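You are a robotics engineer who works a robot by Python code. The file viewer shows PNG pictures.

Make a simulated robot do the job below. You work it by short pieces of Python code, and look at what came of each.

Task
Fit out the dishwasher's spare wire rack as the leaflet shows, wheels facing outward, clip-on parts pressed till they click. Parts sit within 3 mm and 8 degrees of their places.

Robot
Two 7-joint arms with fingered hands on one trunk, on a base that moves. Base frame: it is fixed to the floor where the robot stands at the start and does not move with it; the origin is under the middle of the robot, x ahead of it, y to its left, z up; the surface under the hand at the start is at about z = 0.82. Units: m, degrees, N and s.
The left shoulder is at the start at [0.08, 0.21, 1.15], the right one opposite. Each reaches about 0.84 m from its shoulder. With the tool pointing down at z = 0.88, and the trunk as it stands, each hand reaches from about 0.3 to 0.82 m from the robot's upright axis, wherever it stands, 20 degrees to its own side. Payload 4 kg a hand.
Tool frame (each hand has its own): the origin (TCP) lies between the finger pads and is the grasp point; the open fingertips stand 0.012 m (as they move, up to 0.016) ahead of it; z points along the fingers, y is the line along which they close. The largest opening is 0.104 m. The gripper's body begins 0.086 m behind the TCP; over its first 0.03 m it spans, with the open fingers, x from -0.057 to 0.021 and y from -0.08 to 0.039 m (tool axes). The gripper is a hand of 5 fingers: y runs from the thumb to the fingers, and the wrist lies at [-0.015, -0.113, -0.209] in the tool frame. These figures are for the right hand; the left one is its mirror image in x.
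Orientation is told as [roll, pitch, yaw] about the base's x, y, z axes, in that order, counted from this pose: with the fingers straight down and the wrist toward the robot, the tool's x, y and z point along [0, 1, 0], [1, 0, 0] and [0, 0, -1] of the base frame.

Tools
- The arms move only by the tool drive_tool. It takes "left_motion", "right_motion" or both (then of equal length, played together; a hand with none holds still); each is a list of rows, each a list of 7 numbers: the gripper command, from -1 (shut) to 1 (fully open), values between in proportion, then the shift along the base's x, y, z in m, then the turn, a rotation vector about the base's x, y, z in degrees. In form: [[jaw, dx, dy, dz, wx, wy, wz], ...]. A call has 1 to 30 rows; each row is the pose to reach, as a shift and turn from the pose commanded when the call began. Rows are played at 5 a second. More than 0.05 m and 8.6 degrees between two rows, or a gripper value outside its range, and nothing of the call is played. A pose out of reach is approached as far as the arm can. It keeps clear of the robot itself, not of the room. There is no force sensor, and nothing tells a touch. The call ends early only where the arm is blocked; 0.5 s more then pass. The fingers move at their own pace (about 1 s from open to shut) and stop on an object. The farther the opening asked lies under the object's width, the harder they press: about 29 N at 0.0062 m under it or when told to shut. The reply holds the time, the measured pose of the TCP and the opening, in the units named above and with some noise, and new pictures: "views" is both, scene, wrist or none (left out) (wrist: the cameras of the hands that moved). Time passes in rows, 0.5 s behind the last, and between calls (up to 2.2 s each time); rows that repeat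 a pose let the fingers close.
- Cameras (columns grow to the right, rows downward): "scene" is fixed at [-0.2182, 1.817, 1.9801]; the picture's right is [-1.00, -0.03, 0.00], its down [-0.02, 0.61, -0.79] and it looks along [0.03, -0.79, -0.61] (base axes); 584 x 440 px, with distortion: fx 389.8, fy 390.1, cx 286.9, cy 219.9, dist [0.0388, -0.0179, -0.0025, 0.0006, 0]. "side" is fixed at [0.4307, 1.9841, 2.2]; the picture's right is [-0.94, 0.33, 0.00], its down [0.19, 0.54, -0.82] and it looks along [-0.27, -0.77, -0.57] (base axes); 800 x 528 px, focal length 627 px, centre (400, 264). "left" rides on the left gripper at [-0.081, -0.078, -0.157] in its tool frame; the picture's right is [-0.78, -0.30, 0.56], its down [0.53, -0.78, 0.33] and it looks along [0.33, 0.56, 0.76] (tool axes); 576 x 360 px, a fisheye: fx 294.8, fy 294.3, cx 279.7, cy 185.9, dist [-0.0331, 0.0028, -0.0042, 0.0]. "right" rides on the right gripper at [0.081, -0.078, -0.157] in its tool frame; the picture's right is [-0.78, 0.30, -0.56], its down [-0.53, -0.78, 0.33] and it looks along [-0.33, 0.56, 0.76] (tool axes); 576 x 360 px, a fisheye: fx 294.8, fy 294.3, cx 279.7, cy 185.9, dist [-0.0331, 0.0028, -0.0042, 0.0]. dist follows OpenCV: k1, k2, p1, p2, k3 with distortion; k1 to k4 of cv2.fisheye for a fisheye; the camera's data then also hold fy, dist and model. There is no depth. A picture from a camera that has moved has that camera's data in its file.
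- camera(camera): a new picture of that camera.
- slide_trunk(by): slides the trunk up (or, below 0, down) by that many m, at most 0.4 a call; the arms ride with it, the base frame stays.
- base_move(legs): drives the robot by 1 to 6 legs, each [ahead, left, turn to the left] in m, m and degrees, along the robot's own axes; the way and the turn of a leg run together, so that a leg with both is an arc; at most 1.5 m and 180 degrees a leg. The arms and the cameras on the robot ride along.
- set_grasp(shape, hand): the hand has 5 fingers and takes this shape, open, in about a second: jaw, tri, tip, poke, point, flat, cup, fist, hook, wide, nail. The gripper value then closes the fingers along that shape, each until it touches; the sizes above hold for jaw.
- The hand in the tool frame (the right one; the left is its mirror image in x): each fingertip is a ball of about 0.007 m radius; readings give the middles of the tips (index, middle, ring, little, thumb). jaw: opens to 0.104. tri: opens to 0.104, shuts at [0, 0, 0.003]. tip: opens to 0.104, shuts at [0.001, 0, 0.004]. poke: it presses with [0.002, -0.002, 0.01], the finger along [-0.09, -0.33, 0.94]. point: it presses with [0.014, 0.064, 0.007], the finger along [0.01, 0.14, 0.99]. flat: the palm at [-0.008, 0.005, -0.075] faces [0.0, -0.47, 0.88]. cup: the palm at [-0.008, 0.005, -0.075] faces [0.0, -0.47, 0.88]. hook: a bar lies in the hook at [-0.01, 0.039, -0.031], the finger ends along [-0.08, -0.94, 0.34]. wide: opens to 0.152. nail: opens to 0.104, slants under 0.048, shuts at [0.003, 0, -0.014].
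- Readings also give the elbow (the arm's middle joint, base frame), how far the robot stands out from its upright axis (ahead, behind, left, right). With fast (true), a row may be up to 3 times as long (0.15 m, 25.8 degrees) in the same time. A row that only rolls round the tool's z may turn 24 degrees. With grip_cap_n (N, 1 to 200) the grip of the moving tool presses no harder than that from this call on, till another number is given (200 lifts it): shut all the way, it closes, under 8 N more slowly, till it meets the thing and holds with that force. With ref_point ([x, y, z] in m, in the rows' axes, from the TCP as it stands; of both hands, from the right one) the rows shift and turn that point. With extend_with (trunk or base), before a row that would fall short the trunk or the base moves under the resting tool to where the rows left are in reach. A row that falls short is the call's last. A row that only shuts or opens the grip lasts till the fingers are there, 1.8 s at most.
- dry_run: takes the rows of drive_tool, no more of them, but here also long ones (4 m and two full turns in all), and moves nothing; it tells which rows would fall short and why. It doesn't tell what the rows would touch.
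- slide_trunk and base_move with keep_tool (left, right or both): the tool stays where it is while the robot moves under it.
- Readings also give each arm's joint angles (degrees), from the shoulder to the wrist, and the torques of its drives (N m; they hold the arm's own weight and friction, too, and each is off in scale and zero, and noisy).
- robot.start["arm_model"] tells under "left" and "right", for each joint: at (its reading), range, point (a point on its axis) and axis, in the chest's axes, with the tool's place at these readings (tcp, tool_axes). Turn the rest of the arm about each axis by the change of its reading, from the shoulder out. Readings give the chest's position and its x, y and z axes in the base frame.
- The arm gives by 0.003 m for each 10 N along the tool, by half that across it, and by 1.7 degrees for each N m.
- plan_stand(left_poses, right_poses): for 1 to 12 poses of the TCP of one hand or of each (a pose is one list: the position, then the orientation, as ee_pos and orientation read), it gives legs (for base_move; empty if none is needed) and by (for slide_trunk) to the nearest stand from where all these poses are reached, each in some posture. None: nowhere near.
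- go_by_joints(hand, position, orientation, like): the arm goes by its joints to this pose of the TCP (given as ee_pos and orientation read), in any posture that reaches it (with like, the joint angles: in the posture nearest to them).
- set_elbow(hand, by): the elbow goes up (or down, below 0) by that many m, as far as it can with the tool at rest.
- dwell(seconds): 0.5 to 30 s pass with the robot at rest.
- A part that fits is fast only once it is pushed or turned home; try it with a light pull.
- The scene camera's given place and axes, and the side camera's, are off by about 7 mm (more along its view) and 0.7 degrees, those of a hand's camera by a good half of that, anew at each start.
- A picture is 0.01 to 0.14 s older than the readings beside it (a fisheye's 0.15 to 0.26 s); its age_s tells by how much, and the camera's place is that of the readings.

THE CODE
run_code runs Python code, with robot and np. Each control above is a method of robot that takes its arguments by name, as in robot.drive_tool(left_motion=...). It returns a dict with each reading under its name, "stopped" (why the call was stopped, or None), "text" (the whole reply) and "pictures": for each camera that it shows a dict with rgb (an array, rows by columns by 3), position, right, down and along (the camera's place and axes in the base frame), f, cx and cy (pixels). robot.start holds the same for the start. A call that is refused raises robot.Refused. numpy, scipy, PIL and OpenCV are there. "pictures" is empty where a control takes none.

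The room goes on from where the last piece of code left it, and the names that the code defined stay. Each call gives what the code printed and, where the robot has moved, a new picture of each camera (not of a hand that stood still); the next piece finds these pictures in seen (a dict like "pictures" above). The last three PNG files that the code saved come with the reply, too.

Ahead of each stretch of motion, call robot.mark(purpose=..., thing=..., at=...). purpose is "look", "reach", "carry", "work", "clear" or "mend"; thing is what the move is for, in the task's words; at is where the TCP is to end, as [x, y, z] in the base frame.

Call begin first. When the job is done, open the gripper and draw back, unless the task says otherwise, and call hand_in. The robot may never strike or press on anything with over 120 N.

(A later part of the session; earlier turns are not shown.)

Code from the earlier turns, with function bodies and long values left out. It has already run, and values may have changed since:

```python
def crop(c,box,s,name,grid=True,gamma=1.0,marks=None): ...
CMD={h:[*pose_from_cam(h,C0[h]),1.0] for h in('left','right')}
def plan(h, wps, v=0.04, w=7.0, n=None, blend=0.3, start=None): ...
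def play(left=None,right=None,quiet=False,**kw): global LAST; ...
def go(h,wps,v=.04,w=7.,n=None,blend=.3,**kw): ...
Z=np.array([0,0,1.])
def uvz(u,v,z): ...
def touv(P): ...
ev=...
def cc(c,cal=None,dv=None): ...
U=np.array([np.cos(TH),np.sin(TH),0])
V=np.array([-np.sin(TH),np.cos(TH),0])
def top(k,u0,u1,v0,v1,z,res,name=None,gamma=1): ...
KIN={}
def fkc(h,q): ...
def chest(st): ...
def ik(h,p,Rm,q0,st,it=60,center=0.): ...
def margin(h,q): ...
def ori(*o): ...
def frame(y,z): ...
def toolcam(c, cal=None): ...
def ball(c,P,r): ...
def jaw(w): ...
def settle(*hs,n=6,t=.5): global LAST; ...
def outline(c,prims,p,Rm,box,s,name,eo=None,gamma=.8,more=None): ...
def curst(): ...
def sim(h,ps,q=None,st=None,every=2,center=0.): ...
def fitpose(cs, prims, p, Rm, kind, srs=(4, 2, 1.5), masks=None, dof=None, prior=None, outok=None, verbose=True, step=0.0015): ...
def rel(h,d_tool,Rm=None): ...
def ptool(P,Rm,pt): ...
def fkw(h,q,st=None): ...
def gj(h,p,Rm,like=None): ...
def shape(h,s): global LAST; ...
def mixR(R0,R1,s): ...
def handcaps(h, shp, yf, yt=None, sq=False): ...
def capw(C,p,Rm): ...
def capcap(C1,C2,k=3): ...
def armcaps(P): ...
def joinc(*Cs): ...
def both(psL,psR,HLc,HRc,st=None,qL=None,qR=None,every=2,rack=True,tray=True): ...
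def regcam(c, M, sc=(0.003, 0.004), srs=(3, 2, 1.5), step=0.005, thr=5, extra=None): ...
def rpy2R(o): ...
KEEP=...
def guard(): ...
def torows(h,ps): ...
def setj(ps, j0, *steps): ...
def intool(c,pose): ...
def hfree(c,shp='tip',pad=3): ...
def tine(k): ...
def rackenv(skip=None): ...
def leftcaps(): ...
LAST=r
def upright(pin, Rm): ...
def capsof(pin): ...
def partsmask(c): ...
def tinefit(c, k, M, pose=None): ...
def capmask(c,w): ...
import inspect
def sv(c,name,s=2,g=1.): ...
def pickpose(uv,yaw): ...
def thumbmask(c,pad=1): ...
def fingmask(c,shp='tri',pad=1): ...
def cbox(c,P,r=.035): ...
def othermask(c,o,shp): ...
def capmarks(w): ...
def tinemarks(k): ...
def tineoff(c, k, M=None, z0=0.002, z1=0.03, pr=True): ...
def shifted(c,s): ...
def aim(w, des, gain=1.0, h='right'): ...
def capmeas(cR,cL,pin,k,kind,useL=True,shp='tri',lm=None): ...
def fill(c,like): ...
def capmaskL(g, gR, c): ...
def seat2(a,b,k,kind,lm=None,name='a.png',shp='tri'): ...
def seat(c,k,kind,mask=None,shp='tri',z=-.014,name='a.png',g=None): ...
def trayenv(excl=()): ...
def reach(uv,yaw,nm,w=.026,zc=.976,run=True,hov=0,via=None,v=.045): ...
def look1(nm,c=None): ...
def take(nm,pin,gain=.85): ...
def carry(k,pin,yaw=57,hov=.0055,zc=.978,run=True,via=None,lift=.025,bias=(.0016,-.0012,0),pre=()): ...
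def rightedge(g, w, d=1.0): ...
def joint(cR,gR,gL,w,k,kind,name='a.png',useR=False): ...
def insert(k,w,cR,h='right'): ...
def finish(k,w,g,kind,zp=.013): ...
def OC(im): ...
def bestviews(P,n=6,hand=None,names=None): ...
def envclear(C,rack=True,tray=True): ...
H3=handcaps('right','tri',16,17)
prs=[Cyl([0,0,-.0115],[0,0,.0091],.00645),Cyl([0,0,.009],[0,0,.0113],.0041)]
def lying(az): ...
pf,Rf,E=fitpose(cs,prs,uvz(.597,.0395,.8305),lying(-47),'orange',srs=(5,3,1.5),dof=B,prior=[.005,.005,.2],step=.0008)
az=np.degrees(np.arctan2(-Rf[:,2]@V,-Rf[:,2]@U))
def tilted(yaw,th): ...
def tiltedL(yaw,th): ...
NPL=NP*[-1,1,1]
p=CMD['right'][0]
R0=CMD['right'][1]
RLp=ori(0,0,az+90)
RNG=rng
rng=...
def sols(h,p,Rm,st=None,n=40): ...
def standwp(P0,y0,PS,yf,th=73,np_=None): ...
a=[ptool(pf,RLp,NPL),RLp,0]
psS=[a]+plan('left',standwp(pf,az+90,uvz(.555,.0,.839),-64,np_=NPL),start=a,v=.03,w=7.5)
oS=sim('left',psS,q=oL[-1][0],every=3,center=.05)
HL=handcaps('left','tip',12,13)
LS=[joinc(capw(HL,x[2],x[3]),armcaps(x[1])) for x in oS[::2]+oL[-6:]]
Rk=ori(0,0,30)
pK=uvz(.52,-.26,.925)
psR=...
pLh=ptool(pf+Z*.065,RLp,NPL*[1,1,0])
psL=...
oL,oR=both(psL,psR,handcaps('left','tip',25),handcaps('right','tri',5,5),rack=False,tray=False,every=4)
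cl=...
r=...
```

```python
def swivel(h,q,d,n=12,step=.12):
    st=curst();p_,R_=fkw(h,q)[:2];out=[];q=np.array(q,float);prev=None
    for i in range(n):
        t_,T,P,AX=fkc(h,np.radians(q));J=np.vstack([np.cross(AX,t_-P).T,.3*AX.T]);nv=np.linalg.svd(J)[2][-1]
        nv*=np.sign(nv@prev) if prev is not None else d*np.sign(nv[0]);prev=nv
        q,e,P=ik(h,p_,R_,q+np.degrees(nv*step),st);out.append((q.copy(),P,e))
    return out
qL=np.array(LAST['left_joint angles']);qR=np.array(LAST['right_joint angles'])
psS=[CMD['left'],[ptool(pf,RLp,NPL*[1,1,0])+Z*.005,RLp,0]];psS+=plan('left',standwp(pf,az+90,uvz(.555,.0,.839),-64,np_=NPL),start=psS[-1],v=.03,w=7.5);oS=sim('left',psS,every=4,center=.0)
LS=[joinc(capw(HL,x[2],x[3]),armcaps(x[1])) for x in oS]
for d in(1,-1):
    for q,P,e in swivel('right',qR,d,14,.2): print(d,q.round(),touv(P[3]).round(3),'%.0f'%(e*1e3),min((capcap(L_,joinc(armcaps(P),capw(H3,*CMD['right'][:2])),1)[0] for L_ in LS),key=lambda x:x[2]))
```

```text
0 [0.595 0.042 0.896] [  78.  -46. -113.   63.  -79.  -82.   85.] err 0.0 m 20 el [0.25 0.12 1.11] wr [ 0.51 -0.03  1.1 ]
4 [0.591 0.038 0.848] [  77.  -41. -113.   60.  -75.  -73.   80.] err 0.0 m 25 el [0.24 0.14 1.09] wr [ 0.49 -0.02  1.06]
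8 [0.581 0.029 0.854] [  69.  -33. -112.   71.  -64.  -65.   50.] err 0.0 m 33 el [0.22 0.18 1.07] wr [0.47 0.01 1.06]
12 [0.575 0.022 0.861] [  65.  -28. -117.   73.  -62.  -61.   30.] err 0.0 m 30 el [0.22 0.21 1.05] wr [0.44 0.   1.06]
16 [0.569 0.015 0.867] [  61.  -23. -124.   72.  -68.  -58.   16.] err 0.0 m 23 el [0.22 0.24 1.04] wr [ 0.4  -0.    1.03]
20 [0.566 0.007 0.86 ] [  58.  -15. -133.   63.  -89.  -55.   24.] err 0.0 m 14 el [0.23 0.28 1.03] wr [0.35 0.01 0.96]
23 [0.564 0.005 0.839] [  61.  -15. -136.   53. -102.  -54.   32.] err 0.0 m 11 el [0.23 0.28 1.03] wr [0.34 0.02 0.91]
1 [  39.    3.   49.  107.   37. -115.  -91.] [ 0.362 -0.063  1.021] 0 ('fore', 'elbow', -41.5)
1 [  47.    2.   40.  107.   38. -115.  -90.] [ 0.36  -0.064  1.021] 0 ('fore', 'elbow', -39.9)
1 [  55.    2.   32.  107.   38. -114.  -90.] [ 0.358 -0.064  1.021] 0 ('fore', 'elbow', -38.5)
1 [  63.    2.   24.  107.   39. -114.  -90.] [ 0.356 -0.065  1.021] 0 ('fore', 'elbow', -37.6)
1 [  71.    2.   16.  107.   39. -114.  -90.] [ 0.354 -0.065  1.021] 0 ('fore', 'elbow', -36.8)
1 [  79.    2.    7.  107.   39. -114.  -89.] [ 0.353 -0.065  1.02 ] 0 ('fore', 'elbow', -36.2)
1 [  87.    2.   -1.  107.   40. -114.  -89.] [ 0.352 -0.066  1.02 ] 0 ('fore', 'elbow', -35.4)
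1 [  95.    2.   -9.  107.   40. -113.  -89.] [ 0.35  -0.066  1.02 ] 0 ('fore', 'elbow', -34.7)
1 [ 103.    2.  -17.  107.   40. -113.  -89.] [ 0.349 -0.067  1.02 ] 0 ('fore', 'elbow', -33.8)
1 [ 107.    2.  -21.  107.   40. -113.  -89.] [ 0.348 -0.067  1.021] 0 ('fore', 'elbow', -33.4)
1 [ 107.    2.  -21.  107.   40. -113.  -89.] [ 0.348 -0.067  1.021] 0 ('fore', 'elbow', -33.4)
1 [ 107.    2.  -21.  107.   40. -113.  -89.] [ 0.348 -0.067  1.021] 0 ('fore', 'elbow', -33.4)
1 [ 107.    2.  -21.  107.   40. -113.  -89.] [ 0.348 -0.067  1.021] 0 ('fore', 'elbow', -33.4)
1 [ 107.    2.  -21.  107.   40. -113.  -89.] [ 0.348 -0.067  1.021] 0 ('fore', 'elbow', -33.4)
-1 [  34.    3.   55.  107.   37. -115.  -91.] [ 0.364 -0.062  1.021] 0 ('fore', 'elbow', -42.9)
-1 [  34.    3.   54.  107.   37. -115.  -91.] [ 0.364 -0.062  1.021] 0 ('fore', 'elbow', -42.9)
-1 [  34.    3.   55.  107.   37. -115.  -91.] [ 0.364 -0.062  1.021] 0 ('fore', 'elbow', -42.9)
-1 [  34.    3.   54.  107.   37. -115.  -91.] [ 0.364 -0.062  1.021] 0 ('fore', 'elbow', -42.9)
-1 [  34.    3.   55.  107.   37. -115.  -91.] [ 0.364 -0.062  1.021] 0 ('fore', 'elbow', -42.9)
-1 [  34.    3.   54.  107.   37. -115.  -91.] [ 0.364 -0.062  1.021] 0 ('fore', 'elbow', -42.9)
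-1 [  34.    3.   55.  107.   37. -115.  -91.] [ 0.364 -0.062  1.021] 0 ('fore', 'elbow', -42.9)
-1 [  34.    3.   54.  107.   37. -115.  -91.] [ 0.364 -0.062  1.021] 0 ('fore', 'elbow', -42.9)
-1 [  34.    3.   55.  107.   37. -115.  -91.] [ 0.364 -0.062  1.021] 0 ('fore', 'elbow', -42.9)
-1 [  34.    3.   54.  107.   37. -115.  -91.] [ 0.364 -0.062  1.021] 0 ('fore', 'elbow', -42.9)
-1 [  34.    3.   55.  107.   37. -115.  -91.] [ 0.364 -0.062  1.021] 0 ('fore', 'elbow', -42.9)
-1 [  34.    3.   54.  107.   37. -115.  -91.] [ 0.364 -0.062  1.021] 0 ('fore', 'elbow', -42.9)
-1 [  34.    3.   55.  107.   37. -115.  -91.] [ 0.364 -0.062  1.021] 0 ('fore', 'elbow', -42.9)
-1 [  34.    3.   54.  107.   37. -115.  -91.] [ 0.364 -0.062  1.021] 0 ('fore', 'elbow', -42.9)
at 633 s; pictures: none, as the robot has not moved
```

```python
for du,dv,pit in((-.06,0,0),(-.09,-.02,-10),(-.10,-.03,-15),(-.08,-.04,-20),(-.13,-.02,-10)):
    Rk=ori(0,pit,30);ps=plan('right',[(CMD['right'][0]+U*du+V*dv,Rk,None)],v=.03)
    for ce in(0,.05):
        q,P,p_,R_=sim('right',ps,every=0,center=ce)[-1];A=joinc(capw(H3,p_,R_),armcaps(P))
        print(du,dv,pit,ce,q.round(),touv(P[3]).round(2),min((capcap(L_,A,1)[0] for L_ in LS),key=lambda x:x[2]),envclear(A,False,False))
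```

```text
-0.06 0 0 0 [  12.   -8.   81.  109.   47. -115.  -94.] [ 0.31 -0.06  1.02] ('fore', 'elbow', -19.4) (83, 'rwall')
-0.06 0 0 0.05 [ -2. -33.  76. 109.  69. -93. -80.] [ 0.19 -0.1   1.07] ('fore', 'upper', 95.4) (83, 'rwall')
-0.09 -0.02 -10 0 [  -3.  -17.  102.   98.   64. -115.  -98.] [ 0.27 -0.08  1.03] ('fore', 'elbow', 25.4) (46, 'rwall')
-0.09 -0.02 -10 0.05 [ -3. -43.  79.  98.  89. -89. -91.] [ 0.15 -0.11  1.1 ] ('fore', 'upper', 116.5) (46, 'rwall')
-0.1 -0.03 -15 0 [ 107.    2.    2.   94.   46. -115. -110.] [ 0.36 -0.07  1.02] ('fore', 'elbow', -37.4) (38, 'rwall')
-0.1 -0.03 -15 0.05 [ 107.    2.    2.   94.   46. -115. -110.] [ 0.36 -0.07  1.02] ('fore', 'elbow', -37.4) (38, 'rwall')
-0.08 -0.04 -20 0 [ 107.    6.    0.   88.   52. -115. -107.] [ 0.35 -0.09  1.02] ('fore', 'elbow', -16.5) (21, 'rwall')
-0.08 -0.04 -20 0.05 [ 107.    6.    0.   88.   52. -115. -107.] [ 0.35 -0.09  1.02] ('fore', 'elbow', -16.5) (21, 'rwall')
-0.13 -0.02 -10 0 [   3.  -23.   98.   97.   70. -115. -101.] [ 0.24 -0.08  1.04] ('fore', 'elbow', 51.3) (46, 'rwall')
-0.13 -0.02 -10 0.05 [  2. -46.  78.  97.  92. -92. -97.] [ 0.14 -0.1   1.12] ('fore', 'upper', 117.0) (46, 'rwall')
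at 633 s; pictures: none, as the robot has not moved
```

```python
res=[]
for du in(-.06,-.09,-.12):
  for dv in(0,-.03):
    for yaw in(45,30,0):
      for ro in(0,-15,15):
        for pit in(0,12):
            Rk=ori(ro,pit,yaw);ps=plan('right',[(CMD['right'][0]+U*du+V*dv-Z*.015,Rk,None)],v=.03);r_=[]
            for ce in(0,.05):
                q,P,p_,R_=sim('right',ps,every=0,center=ce)[-1];A=joinc(capw(H3,p_,R_),armcaps(P));r_.append(min(capcap(L_,A,1)[0][2] for L_ in LS[:8:2]))
                if ce==0: qq=q.round();ev=envclear(A,False,False)
            res.append((min(r_),du,dv,yaw,ro,pit,qq.tolist(),ev))
for r_ in sorted([r for r in res if r[-1][0]>35],reverse=True)[:14]: print(r_)
print([r for r in res if r[1]==-.09 and r[4]==0 and r[5]==0])
```

```text
(78.4, -0.12, 0, 30, 15, 0, [-8.0, -25.0, 95.0, 97.0, 62.0, -115.0, -85.0], (37, 'rwall'))
(72.3, -0.09, 0, 30, 15, 0, [-15.0, -21.0, 99.0, 97.0, 59.0, -115.0, -82.0], (37, 'rwall'))
(70.0, -0.09, 0, 30, 15, 12, [-17.0, -19.0, 95.0, 103.0, 47.0, -115.0, -75.0], (59, 'rwall'))
(64.7, -0.12, 0, 45, 0, 0, [3.0, -23.0, 87.0, 103.0, 59.0, -115.0, -106.0], (62, 'rwall'))
(58.2, -0.09, 0, 45, 0, 0, [-2.0, -19.0, 89.0, 103.0, 56.0, -115.0, -103.0], (62, 'rwall'))
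(51.7, -0.06, 0, 45, 0, 0, [-10.0, -14.0, 95.0, 103.0, 52.0, -115.0, -101.0], (62, 'rwall'))
(49.0, -0.12, 0, 45, 0, 12, [12.0, -19.0, 75.0, 112.0, 44.0, -114.0, -104.0], (95, 'rwall'))
(48.0, -0.12, -0.03, 30, 0, 0, [-0.0, -16.0, 100.0, 101.0, 53.0, -115.0, -101.0], (53, 'rwall'))
(44.6, -0.09, 0, 45, 0, 12, [7.0, -15.0, 76.0, 111.0, 41.0, -114.0, -101.0], (95, 'rwall'))
(42.1, -0.06, -0.03, 30, 15, 12, [107.0, 10.0, -24.0, 94.0, 29.0, -115.0, -84.0], (36, 'rwall'))
(38.0, -0.12, -0.03, 0, 15, 0, [1.0, -12.0, 106.0, 99.0, 52.0, -113.0, -75.0], (46, 'sill'))
(36.9, -0.06, 0, 45, 0, 12, [-1.0, -10.0, 81.0, 110.0, 36.0, -114.0, -99.0], (95, 'rwall'))
(35.6, -0.12, -0.03, 45, -15, 0, [14.0, -15.0, 90.0, 103.0, 55.0, -115.0, -125.0], (71, 'rwall'))
(33.4, -0.12, -0.03, 30, 0, 12, [6.0, -11.0, 90.0, 108.0, 37.0, -115.0, -100.0], (76, 'rwall'))
[(58.2, -0.09, 0, 45, 0, 0, [-2.0, -19.0, 89.0, 103.0, 56.0, -115.0, -103.0], (62, 'rwall')), (21.2, -0.09, 0, 30, 0, 0, [23.0, -10.0, 75.0, 107.0, 48.0, -115.0, -100.0], (83, 'rwall')), (4.7, -0.09, 0, 0, 0, 0, [44.0, -25.0, 51.0, 116.0, 55.0, -90.0, -75.0], (98, 'sill')), (16.4, -0.09, -0.03, 45, 0, 0, [107.0, 2.0, -10.0, 97.0, 32.0, -115.0, -118.0], (42, 'rwall')), (9.1, -0.09, -0.03, 30, 0, 0, [107.0, 0.0, -4.0, 102.0, 35.0, -115.0, -108.0], (64, 'rwall')), (10.9, -0.09, -0.03, 0, 0, 0, [42.0, -15.0, 60.0, 111.0, 50.0, -97.0, -78.0], (69, 'sill'))]
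at 633 s; pictures: none, as the robot has not moved
```

```python
psR=setj(plan('right',[(CMD['right'][0]-U*.10-Z*.01,ori(0,0,44),None)],v=.025),-1,(0,jaw(.018)))
pL=CMD['left'][0]-Z*.028;psL=setj([CMD['left']]*3+plan('left',[(pL,None,None)],n=4),1,(0,jaw(.025)))
robot.mark(purpose='mend',thing='orange cap that fell over in the tray',at=ptool(pf,RLp,NPL).tolist())
r=play(left=psL,right=psR,grip_cap_n=200)
cL,cR=settle('left','right');print(LAST['left_fingertips'],touv(LAST['left_elbow']),touv(LAST['right_elbow']),LAST['right_fingertips']);crop(cL,[220,170,380,320],6,'a.png',gamma=.7);sv(cR,'b.png')
```

```text
left t 634.1 pos [0.5961, -0.0211, 0.8935] [0.0, -0.3, 41.3] err mm [ 0.4  1.2 26. ] deg [ 0.2 -0.2 -0.1] w 0.0383 q [77.8, -45.8, -112.7, 64.0, -78.6, -81.8, 85.0]
right t 634.1 pos [0.4825, -0.3159, 0.9239] [0.2, 0.2, 24.9] err mm [ 93.1 -12.    8.9] deg [  0.1   0.3 -12.9] w 0.0084 q [59.1, 1.7, 29.2, 107.1, 38.3, -115.1, -92.1]
shot L127
  left act-cmd [ 1.8  1.2 25.8] [ 0.11 -0.23 -0.03] read-cmd [ 0.3  1.3 26. ] w 0.0277 tips [[-2.4, 20.0, -13.9], [8.8, -3.1, -47.3], [-2.0, -22.1, -14.7]]
shot R156
  right act-cmd [ 93.  -10.7   9.4] [ -0.03   0.17 -12.91] read-cmd [ 93.  -12.1   9. ] w 0.0084 tips [[8.2, 3.0, 0.7], [-10.4, -3.5, -6.3], [0.0, 9.3, -5.4]]
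[[-0.0024, 0.02, -0.0139], [0.0088, -0.0031, -0.0473], [0.0238, -0.0074, -0.0547], [0.0362, -0.0077, -0.0614], [-0.002, -0.0221, -0.0147]] [0.24900881 0.12717134 1.1054    ] [ 0.35819901 -0.06102523  1.0199    ] [[0.0082, 0.003, 0.0007], [-0.0104, -0.0035, -0.0063], [-0.0255, -0.0064, -0.0561], [-0.0364, -0.0079, -0.0623], [0.0, 0.0093, -0.0054]]
at 637 s; pictures: scene, right, left, side, a.png, b.png
```

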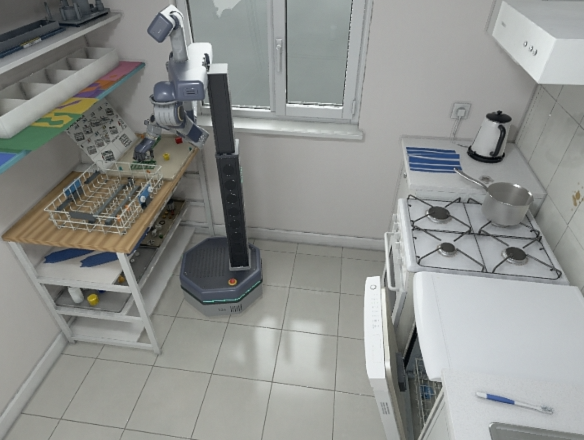

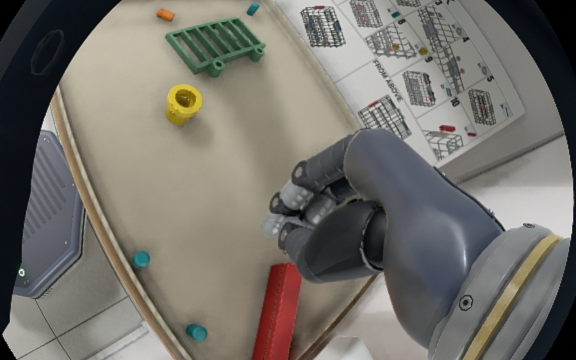

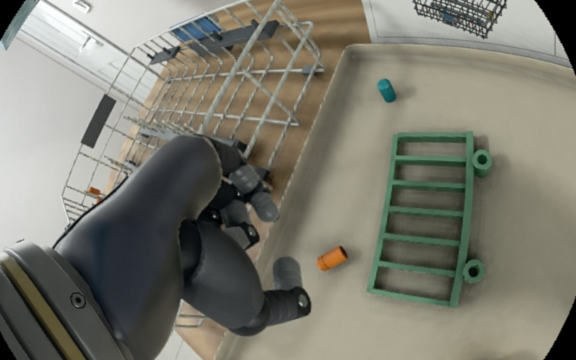

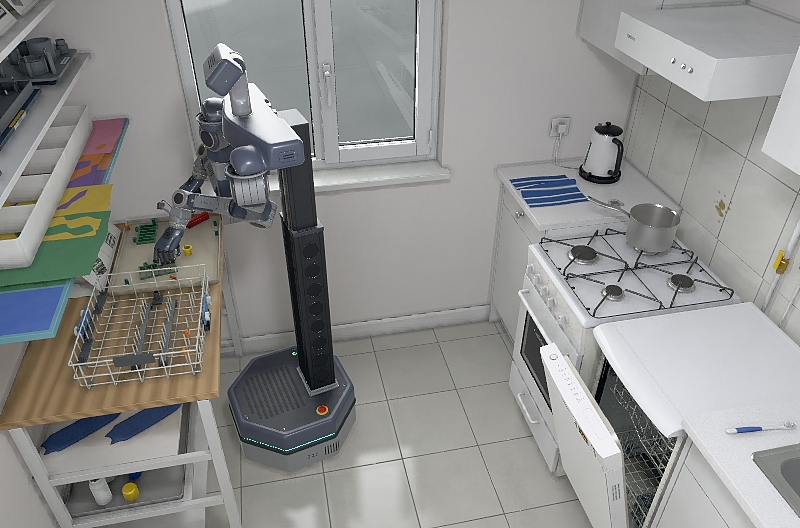

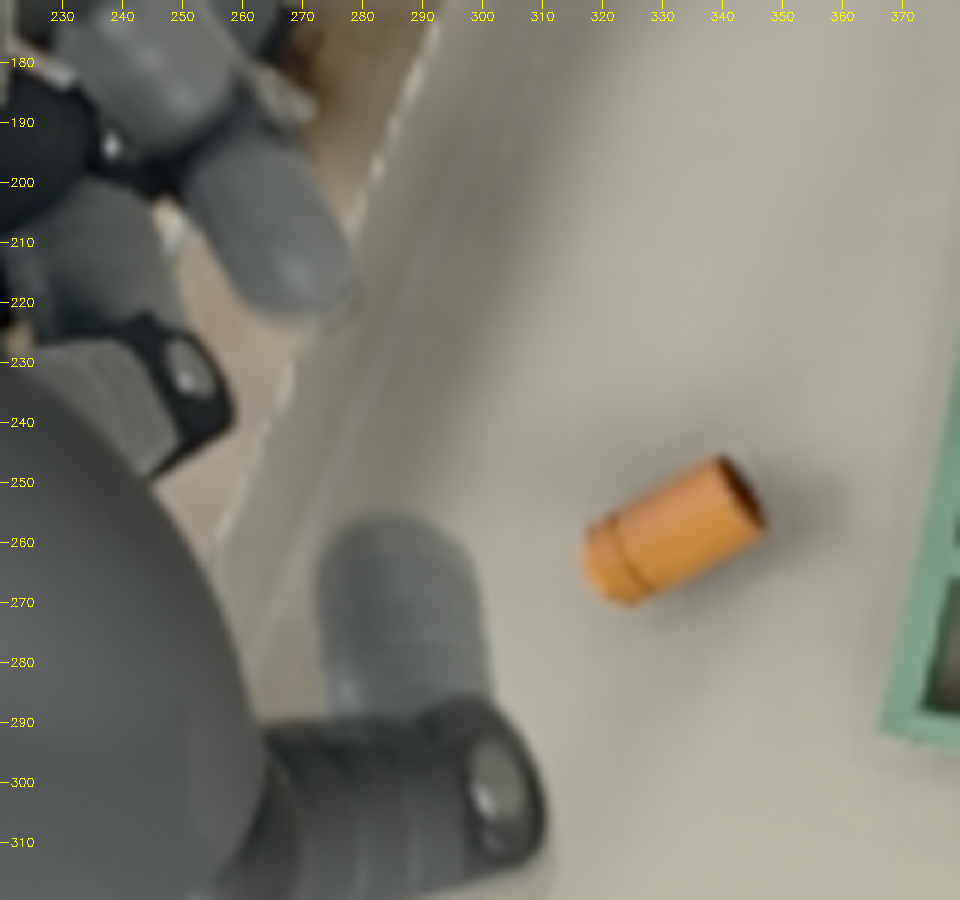

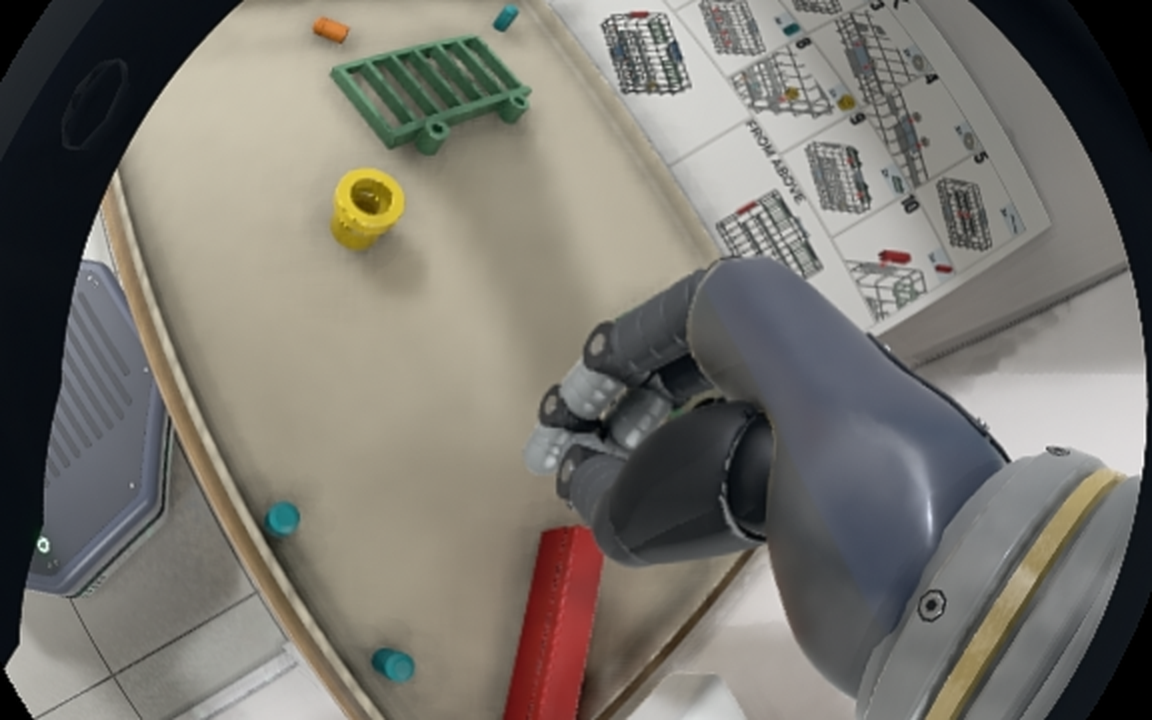

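```python
print(r['text'][900:])
d=robot.dry_run(left_motion=[[0,0,0,0,0,0,0]],right_motion=[[0,0,0,0,0,0,0]]);print(d['text'])
```

```text
1.0199]
right hand out of reach, approached as far as the arm can: row 2 (row 2: joint 6 at its end (1 is at the shoulder); short by 0.013 m and 2.0 degrees)
left joints allow a turn about the tool's z of: [160.0, -60.0]
right joints allow a turn about the tool's z of: [50.0, 0.0]
trunk travel left (down, up): [-0.694, 0.146]
robot x, y, heading: [0.2415, 0.0917, 6.1]
stands out: [0.398, 0.27, 0.292, 0.525]
chest position: [0.2449, 0.0853, 1.3208]
chest axes: [[0.9941, 0.1087, -0.001], [-0.1087, 0.9941, 0.0016], [0.0012, -0.0015, 1.0]]
every row is in reach
left fingertips at the last pose, as now bent (base frame): [[0.611, -0.009, 0.908], [0.586, -0.017, 0.941], [0.573, -0.007, 0.949], [0.565, 0.001, 0.955], [0.581, -0.036, 0.909]]
right fingertips at the last pose, as now bent (base frame): [[0.48, -0.307, 0.925], [0.481, -0.326, 0.931], [0.484, -0.341, 0.98], [0.488, -0.351, 0.987], [0.488, -0.312, 0.93]]
at 639 s; pictures: scene, side
```

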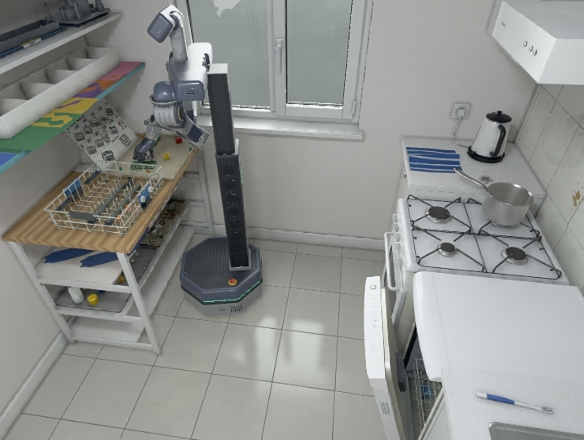

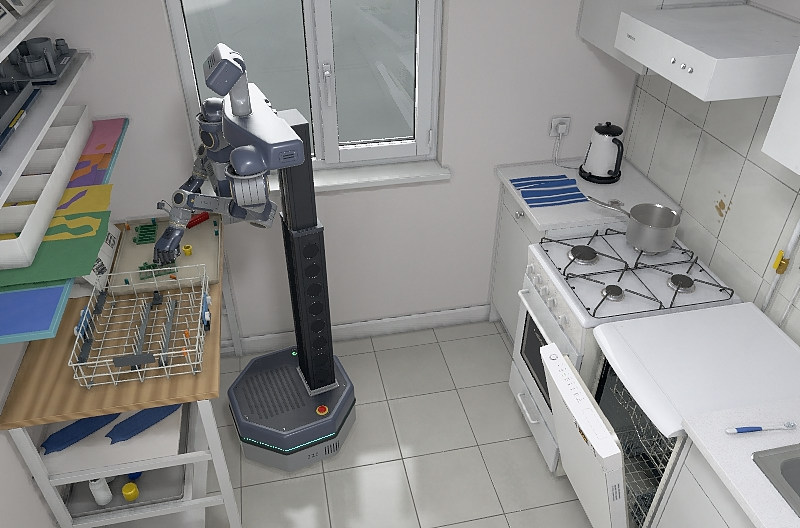

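```python
for h,c_ in(('left',cL),('right',cR)): CMD[h][0]=c_['read'][0].copy();CMD[h][1]=c_['read'][1].copy()
CMD['left'][0]=pLh.copy();CMD['left'][1]=RLp.copy()
_play=play
def play(left=None,right=None,quiet=False,**kw):
    r=_play(left,right,quiet,**kw)
    if 'out of reach' in r['text'] or r['stopped']:
        print('!!',[l for l in r['text'].split('\n') if 'reach' in l or 'stop' in l or 'block' in l])
        for h,v in(('left',left),('right',right)):
            if v is not None: CMD[h][0]=np.array(r[h+'_ee_pos']);CMD[h][1]=rpy2R(r[h+'_orientation'])
        raise RuntimeError('fell short')
    return r
if 'play' in KEEP: KEEP['play']=play
guard()
qR=np.array(LAST['right_joint angles']);Lnow=joinc(capw(HL,*CMD['left'][:2]),armcaps(sim('left',[CMD['left']],every=0)[0][1]))
def jpath(h,q0,q1,n=12):
    cp,C=chest(curst());out=[]
    for f in np.linspace(0,1,n):
        q=q0+(q1-q0)*f;t_,T,P,AX=fkc(h,np.radians(q));out.append((q,P@C.T+cp,C@t_+cp,C@T))
    return out
for uvz_,yaw,like in(((.52,-.26,.93),30,[-21,-39,78,106,72,-81,-68]),((.54,-.26,.94),15,[-21,-39,78,106,72,-81,-68]),((.54,-.26,.94),0,[-10,-35,78,106,60,-81,-50]),((.52,-.26,.94),10,[0,-35,78,106,60,-81,-60])):
    Rk=ori(0,0,yaw);q1,e,P=ik('right',uvz(*uvz_),Rk,np.array(like,float),curst());o=jpath('right',qR,q1)
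    A=[joinc(capw(H3,x[2],x[3]),armcaps(x[1])) for x in o];tp=np.array([touv(x[2]) for x in o])
    print(q1.round(),'%.0f'%(e*1e3),'tcp range',tp.min(0).round(3),tp.max(0).round(3),'env',min(envclear(a,False,True) for a in A),'left now',[capcap(Lnow,a,1)[0][2] for a in A[::2]],'later',min(capcap(L_,A[-1],1)[0][2] for L_ in LS),touv(P[3]).round(2))
```

```text
[-21. -39.  78. 108.  72. -81. -67.] 0 tcp range [ 0.494 -0.262  0.89 ] [ 0.52  -0.198  0.93 ] env (-8, 'tray') left now [11.7, 10.1, 24.1, 49.0, 81.5, 111.2] later 115.0 [ 0.18 -0.16  1.09]
[-16. -35.  74. 113.  63. -76. -51.] 0 tcp range [ 0.511 -0.262  0.899] [ 0.54  -0.213  0.94 ] env (-3, 'tray') left now [11.7, 10.1, 21.1, 43.4, 72.0, 101.3] later 113.1 [ 0.19 -0.14  1.08]
[ -1. -29.  64. 118.  50. -75. -41.] 0 tcp range [ 0.511 -0.262  0.909] [ 0.54  -0.231  0.94 ] env (6, 'tray') left now [11.7, 10.0, 15.1, 31.2, 50.4, 74.9] later 85.6 [ 0.2  -0.1   1.06]
[ -1. -28.  69. 116.  57. -82. -55.] 0 tcp range [ 0.51  -0.262  0.91 ] [ 0.52  -0.227  0.94 ] env (8, 'tray') left now [11.7, 10.0, 14.5, 29.8, 48.6, 72.4] later 84.9 [ 0.21 -0.09  1.06]
at 639 s; pictures: none, as the robot has not moved
```

```python
gj('right',uvz(.54,-.26,.945),ori(0,0,15),like=[-16,-35,74,113,63,-76,-51]);print(touv(LAST['right_elbow']) if 'right_elbow' in LAST else '')
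pL=CMD['left'][0]-Z*.035;psL=plan('left',[(pL,None,None)],n=4)
r=play(left=psL,right=[[CMD['right'][0],CMD['right'][1],jaw(.07)]]*4)
cL,cR=settle('left','right');print(LAST['left_fingertips'],touv(LAST['left_elbow']),touv(LAST['right_elbow']),LAST['right_fingertips']);crop(cL,[220,170,380,320],6,'a.png',gamma=.7);sv(cR,'b.png')
```

```text
right t 643.6 pos [0.5076, -0.317, 0.9458] [0.0, -0.1, 8.7] err mm [-1.1 -0.1  0.8] deg [ 0.  -0.1 -0.1] w 0.0087 q [-16.1, -35.9, 75.2, 114.5, 63.7, -77.3, -50.5]
[ 0.18756    -0.14205177  1.0785    ]
left t 645.0 pos [0.5957, -0.0201, 0.8599] [-0.1, -0.1, 41.4] err mm [-0.   2.2 -0.6] deg [-0.  -0.1 -0. ] w 0.0252 q [79.1, -44.0, -111.8, 59.1, -78.4, -78.5, 89.2]
right t 645.0 pos [0.5076, -0.3169, 0.9455] [0.0, -0.1, 8.7] err mm [-1.1 -0.   0.5] deg [ 0.  -0.1 -0.1] w 0.0699 q [-16.1, -35.8, 75.2, 114.4, 63.6, -77.3, -50.6]
shot L128
  left act-cmd [ 1.1  1.6 -1.5] [ 0.03 -0.21  0.03] read-cmd [ 0.2  1.3 -1. ] w 0.0252 tips [[-2.4, 20.0, -13.9], [8.8, -3.1, -47.3], [-1.4, -20.4, -14.6]]
shot R157
  right act-cmd [-0.1 -0.7  1. ] [ 0.01 -0.24 -0.21] read-cmd [-1.1 -0.   0.5] w 0.0699 tips [[9.1, 42.8, 3.9], [-8.8, 42.1, 3.9], [-0.2, -43.2, 3.7]]
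[[-0.0024, 0.02, -0.0139], [0.0088, -0.0031, -0.0473], [0.0238, -0.0074, -0.0547], [0.0351, -0.0077, -0.0611], [-0.0014, -0.0204, -0.0146]] [0.25054293 0.13156298 1.0988    ] [ 0.18713863 -0.14280173  1.0736    ] [[0.0091, 0.0428, 0.0039], [-0.0088, 0.0421, 0.0039], [-0.0249, -0.0063, -0.0551], [-0.0364, -0.0079, -0.0623], [-0.0002, -0.0432, 0.0037]]
at 645 s; pictures: scene, right, left, side, a.png, b.png
```

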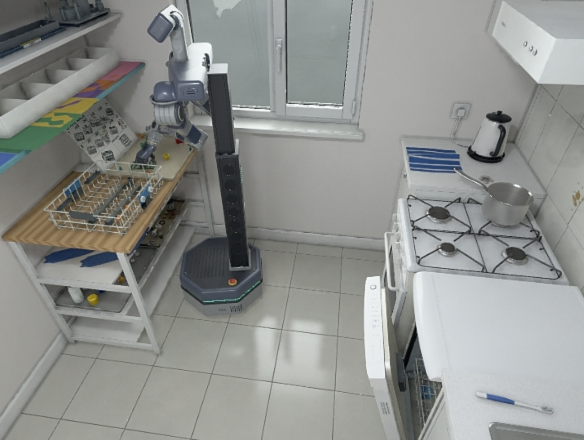

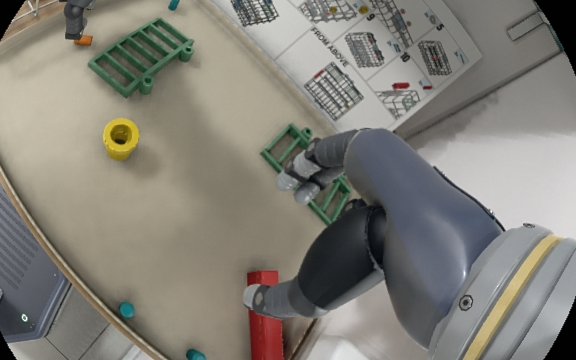

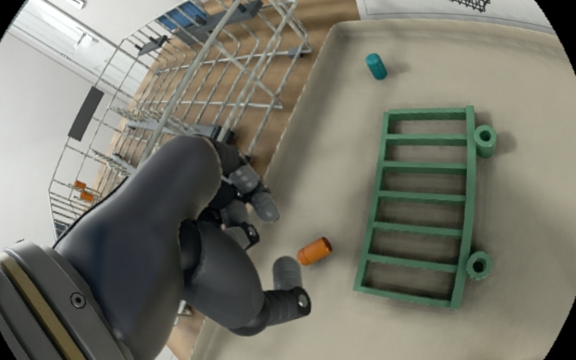

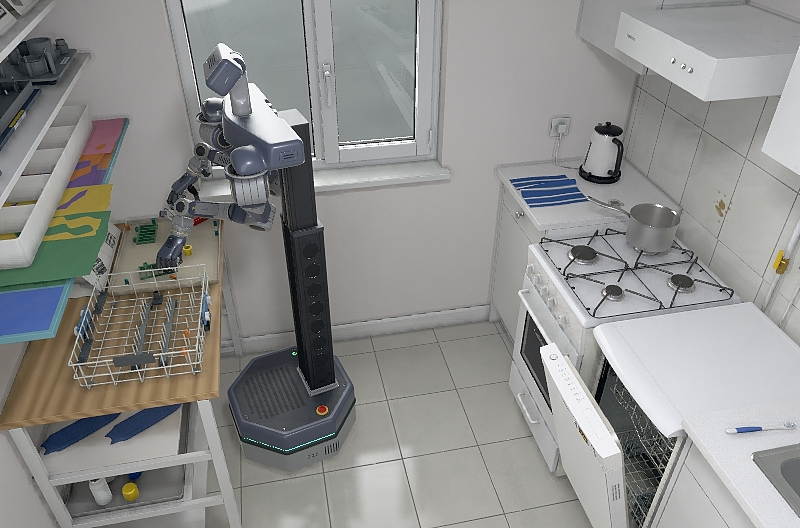

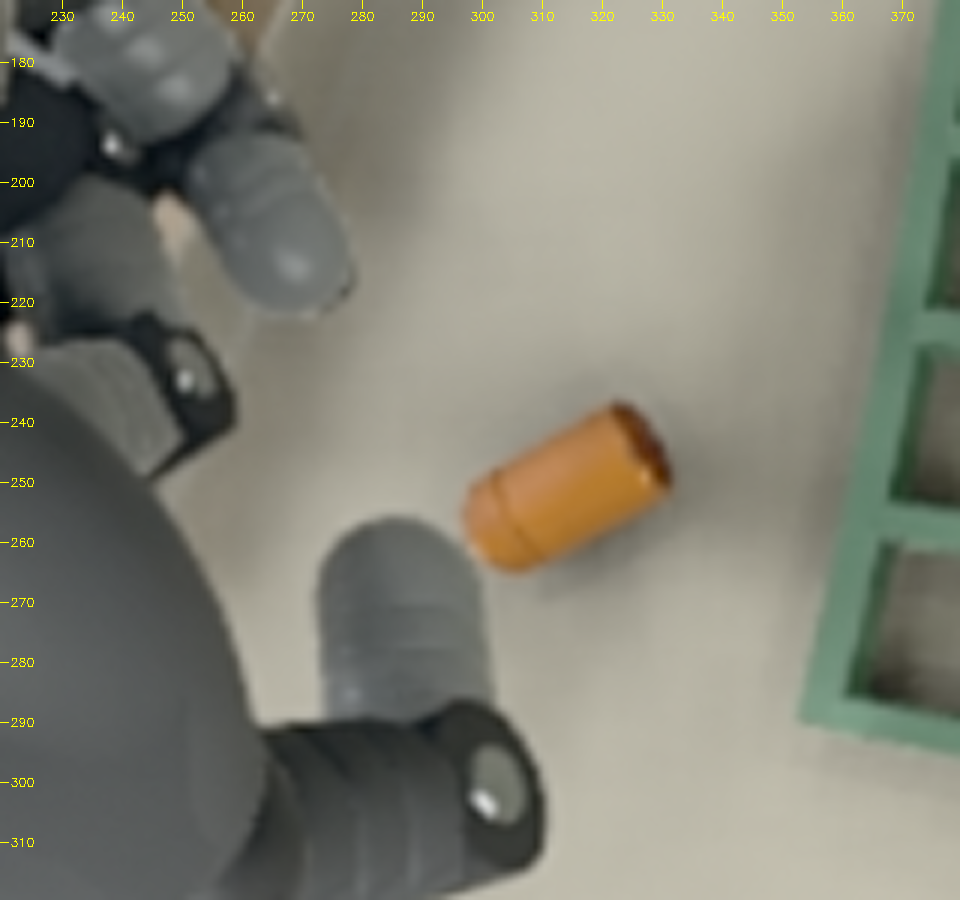

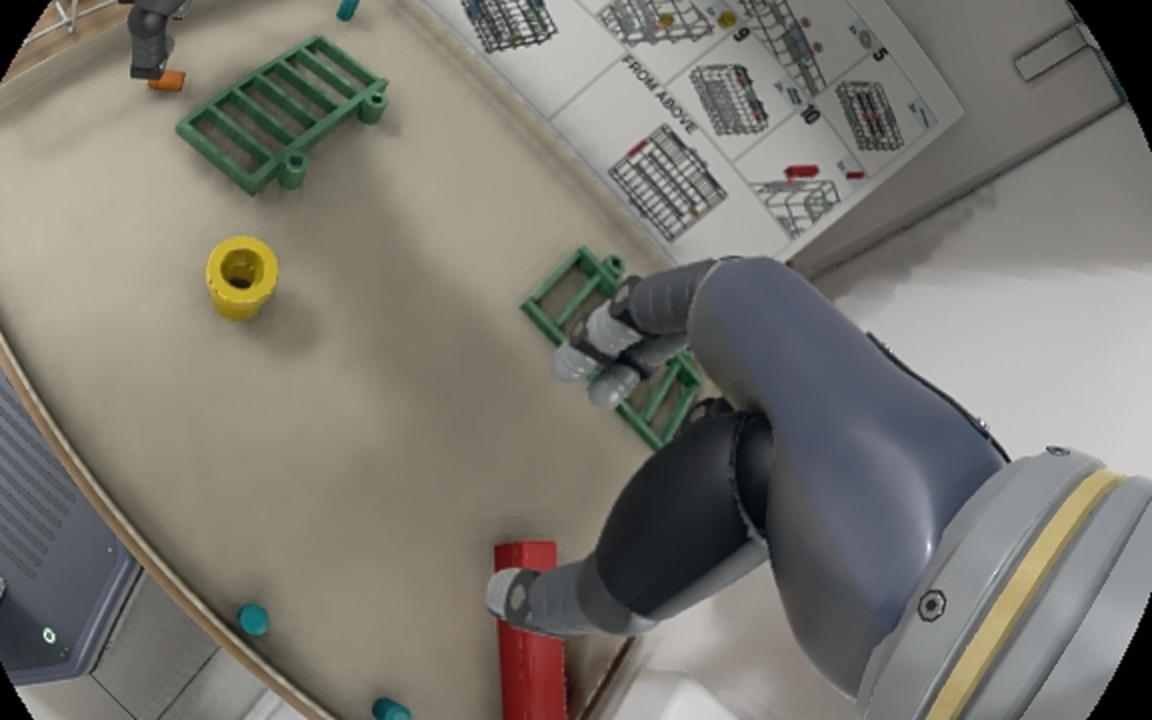

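```python
def lyfit(c,z,x0=(-.002,0),name='a.png',dof=(0,1,5),mask=None,R0=None,prior=(.005,.005,.2)):
    tc=toolcam(c);R0=frame([0,0,-1],[1,0,0]) if R0 is None else R0
    p,Rm,E=fitpose([tc],prs,np.array([*x0,z]),R0,'orange',srs=(6,3,1.5),dof=np.eye(6)[:,list(dof)],prior=prior,step=.0008,masks=[mask]);b,s=cbox(tc,p,.03);outline(tc,prs,p,Rm,b,s,name,E[0],gamma=.7,more=[ball(tc,c['tips'][i],.007) for i in(0,4)])
    print('centre in tool',(p*1e3).round(1),'axis',np.degrees(Rm[:,2]).round(1));return p,Rm
pc,Rc=lyfit(cL,cL['read'][0][2]-.8305)
gL=regcam(cL,hfree(cL,'tip')[1]|partsmask(cc(cL)));print((gL['pose'][0]-cL['read'][0])*1e3,intool(gL,(pf,Rf))[0]*1e3)
top(cc(cR),.56,.64,0,.09,.84,.0001,'b.png',gamma=.7);crop(cR,[50,0,110,55],14,'c.png',gamma=.7)
```

```text
fit n [114] med 0.14 d mm [-1.7 -2.8  0. ] deg [0.  0.  0.3] sd [0.07 0.05 8.06]
centre in tool [-3.7 -2.8 29. ] axis [57.3  0.3  0. ]
fitrack n 226 med 0.20 uvz [0.6459 0.3468 0.8277] yaw -8.06 []
reg L128 414 shift(a,b,z) [-0.4  0.2  0.8] [-0.13 -0.3  -0.19]
[0.54728716 0.58338265 0.22978469] [-3.70186309 -1.8893248  29.24983282]
at 645 s; pictures: a.png, b.png, c.png
```

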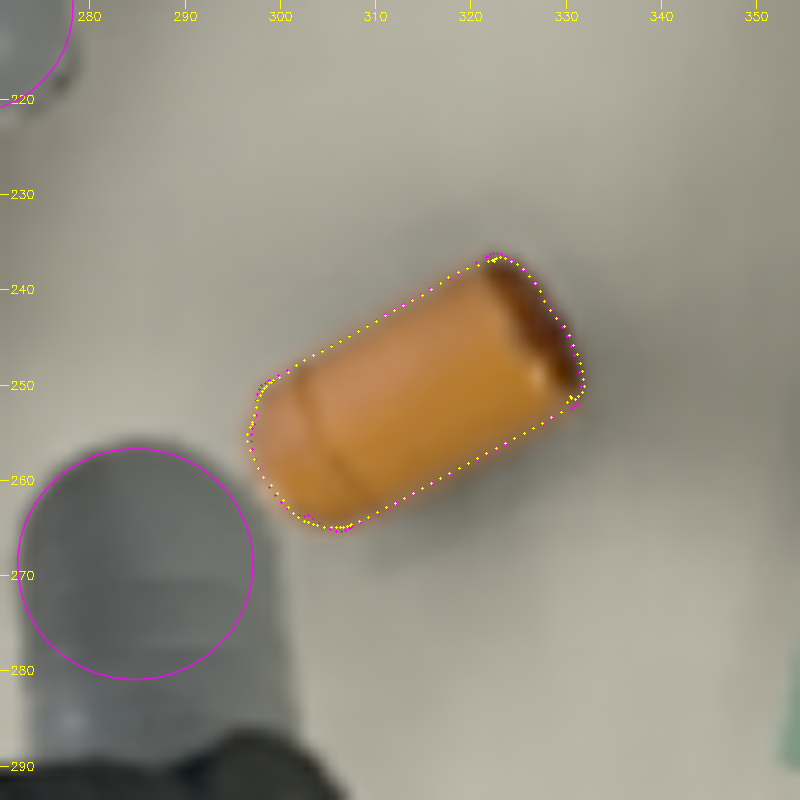

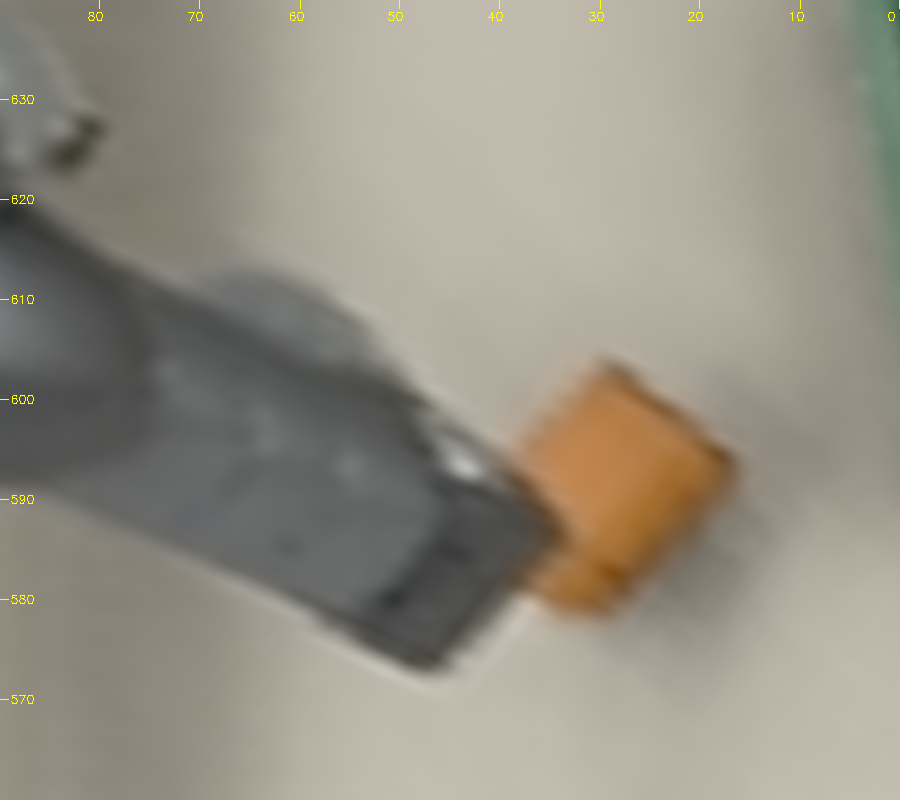

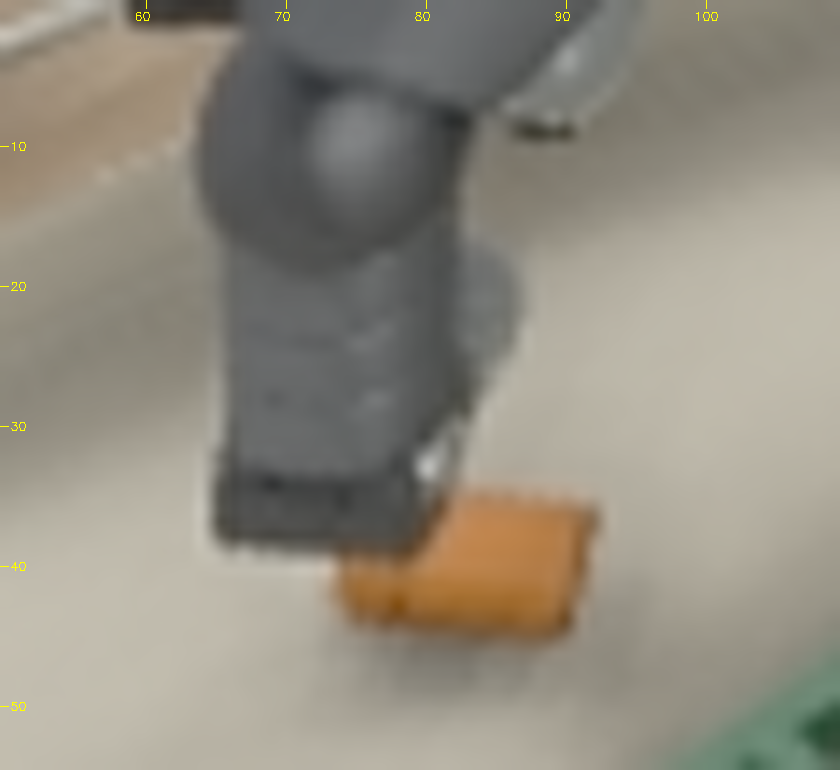

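```python
p1=rel('left',[-.0008,-.0021,0]);p2=p1.copy();p2[2]=.8225
go('left',[(p1-Z*.012,None,None),(p2,None,None)],v=.009)
cL,cR=settle('left','right');tq0=cL['tq'].copy();pc,Rc=lyfit(cL,cL['read'][0][2]-.8305);crop(cR,[50,0,120,65],12,'c.png',gamma=.7);sv(cL,'b.png')
```

```text
left t 647.2 pos [0.5936, -0.0243, 0.8227] [-0.1, -0.3, 41.2] err mm [-1.1 -0.   0.2] deg [ 0.1 -0.3 -0.2] w 0.0252 q [82.0, -43.1, -112.0, 50.9, -79.6, -74.7, 95.4]
shot L129
  left act-cmd [-1.7 -0.2 -0.9] [ 0.15 -0.31 -0.03] read-cmd [-1.  -0.2  0.4] w 0.0252 tips [[-2.4, 20.0, -13.9], [8.8, -3.1, -47.3], [-1.4, -20.4, -14.6]]
shot R158
  right act-cmd [-0.  -0.7  1. ] [ 0.01 -0.24 -0.21] read-cmd [-1.1 -0.   0.5] w 0.0699 tips [[9.1, 42.8, 3.9], [-8.8, 42.1, 3.9], [-0.2, -43.2, 3.7]]
fit n [113] med 0.15 d mm [0.6 1.5 0. ] deg [0. 0. 0.] sd [0.06 0.04 6.55]
centre in tool [-1.4  1.5 -7.6] axis [57.3  0.   0. ]
at 648 s; pictures: scene, left, side, a.png, c.png, b.png
```

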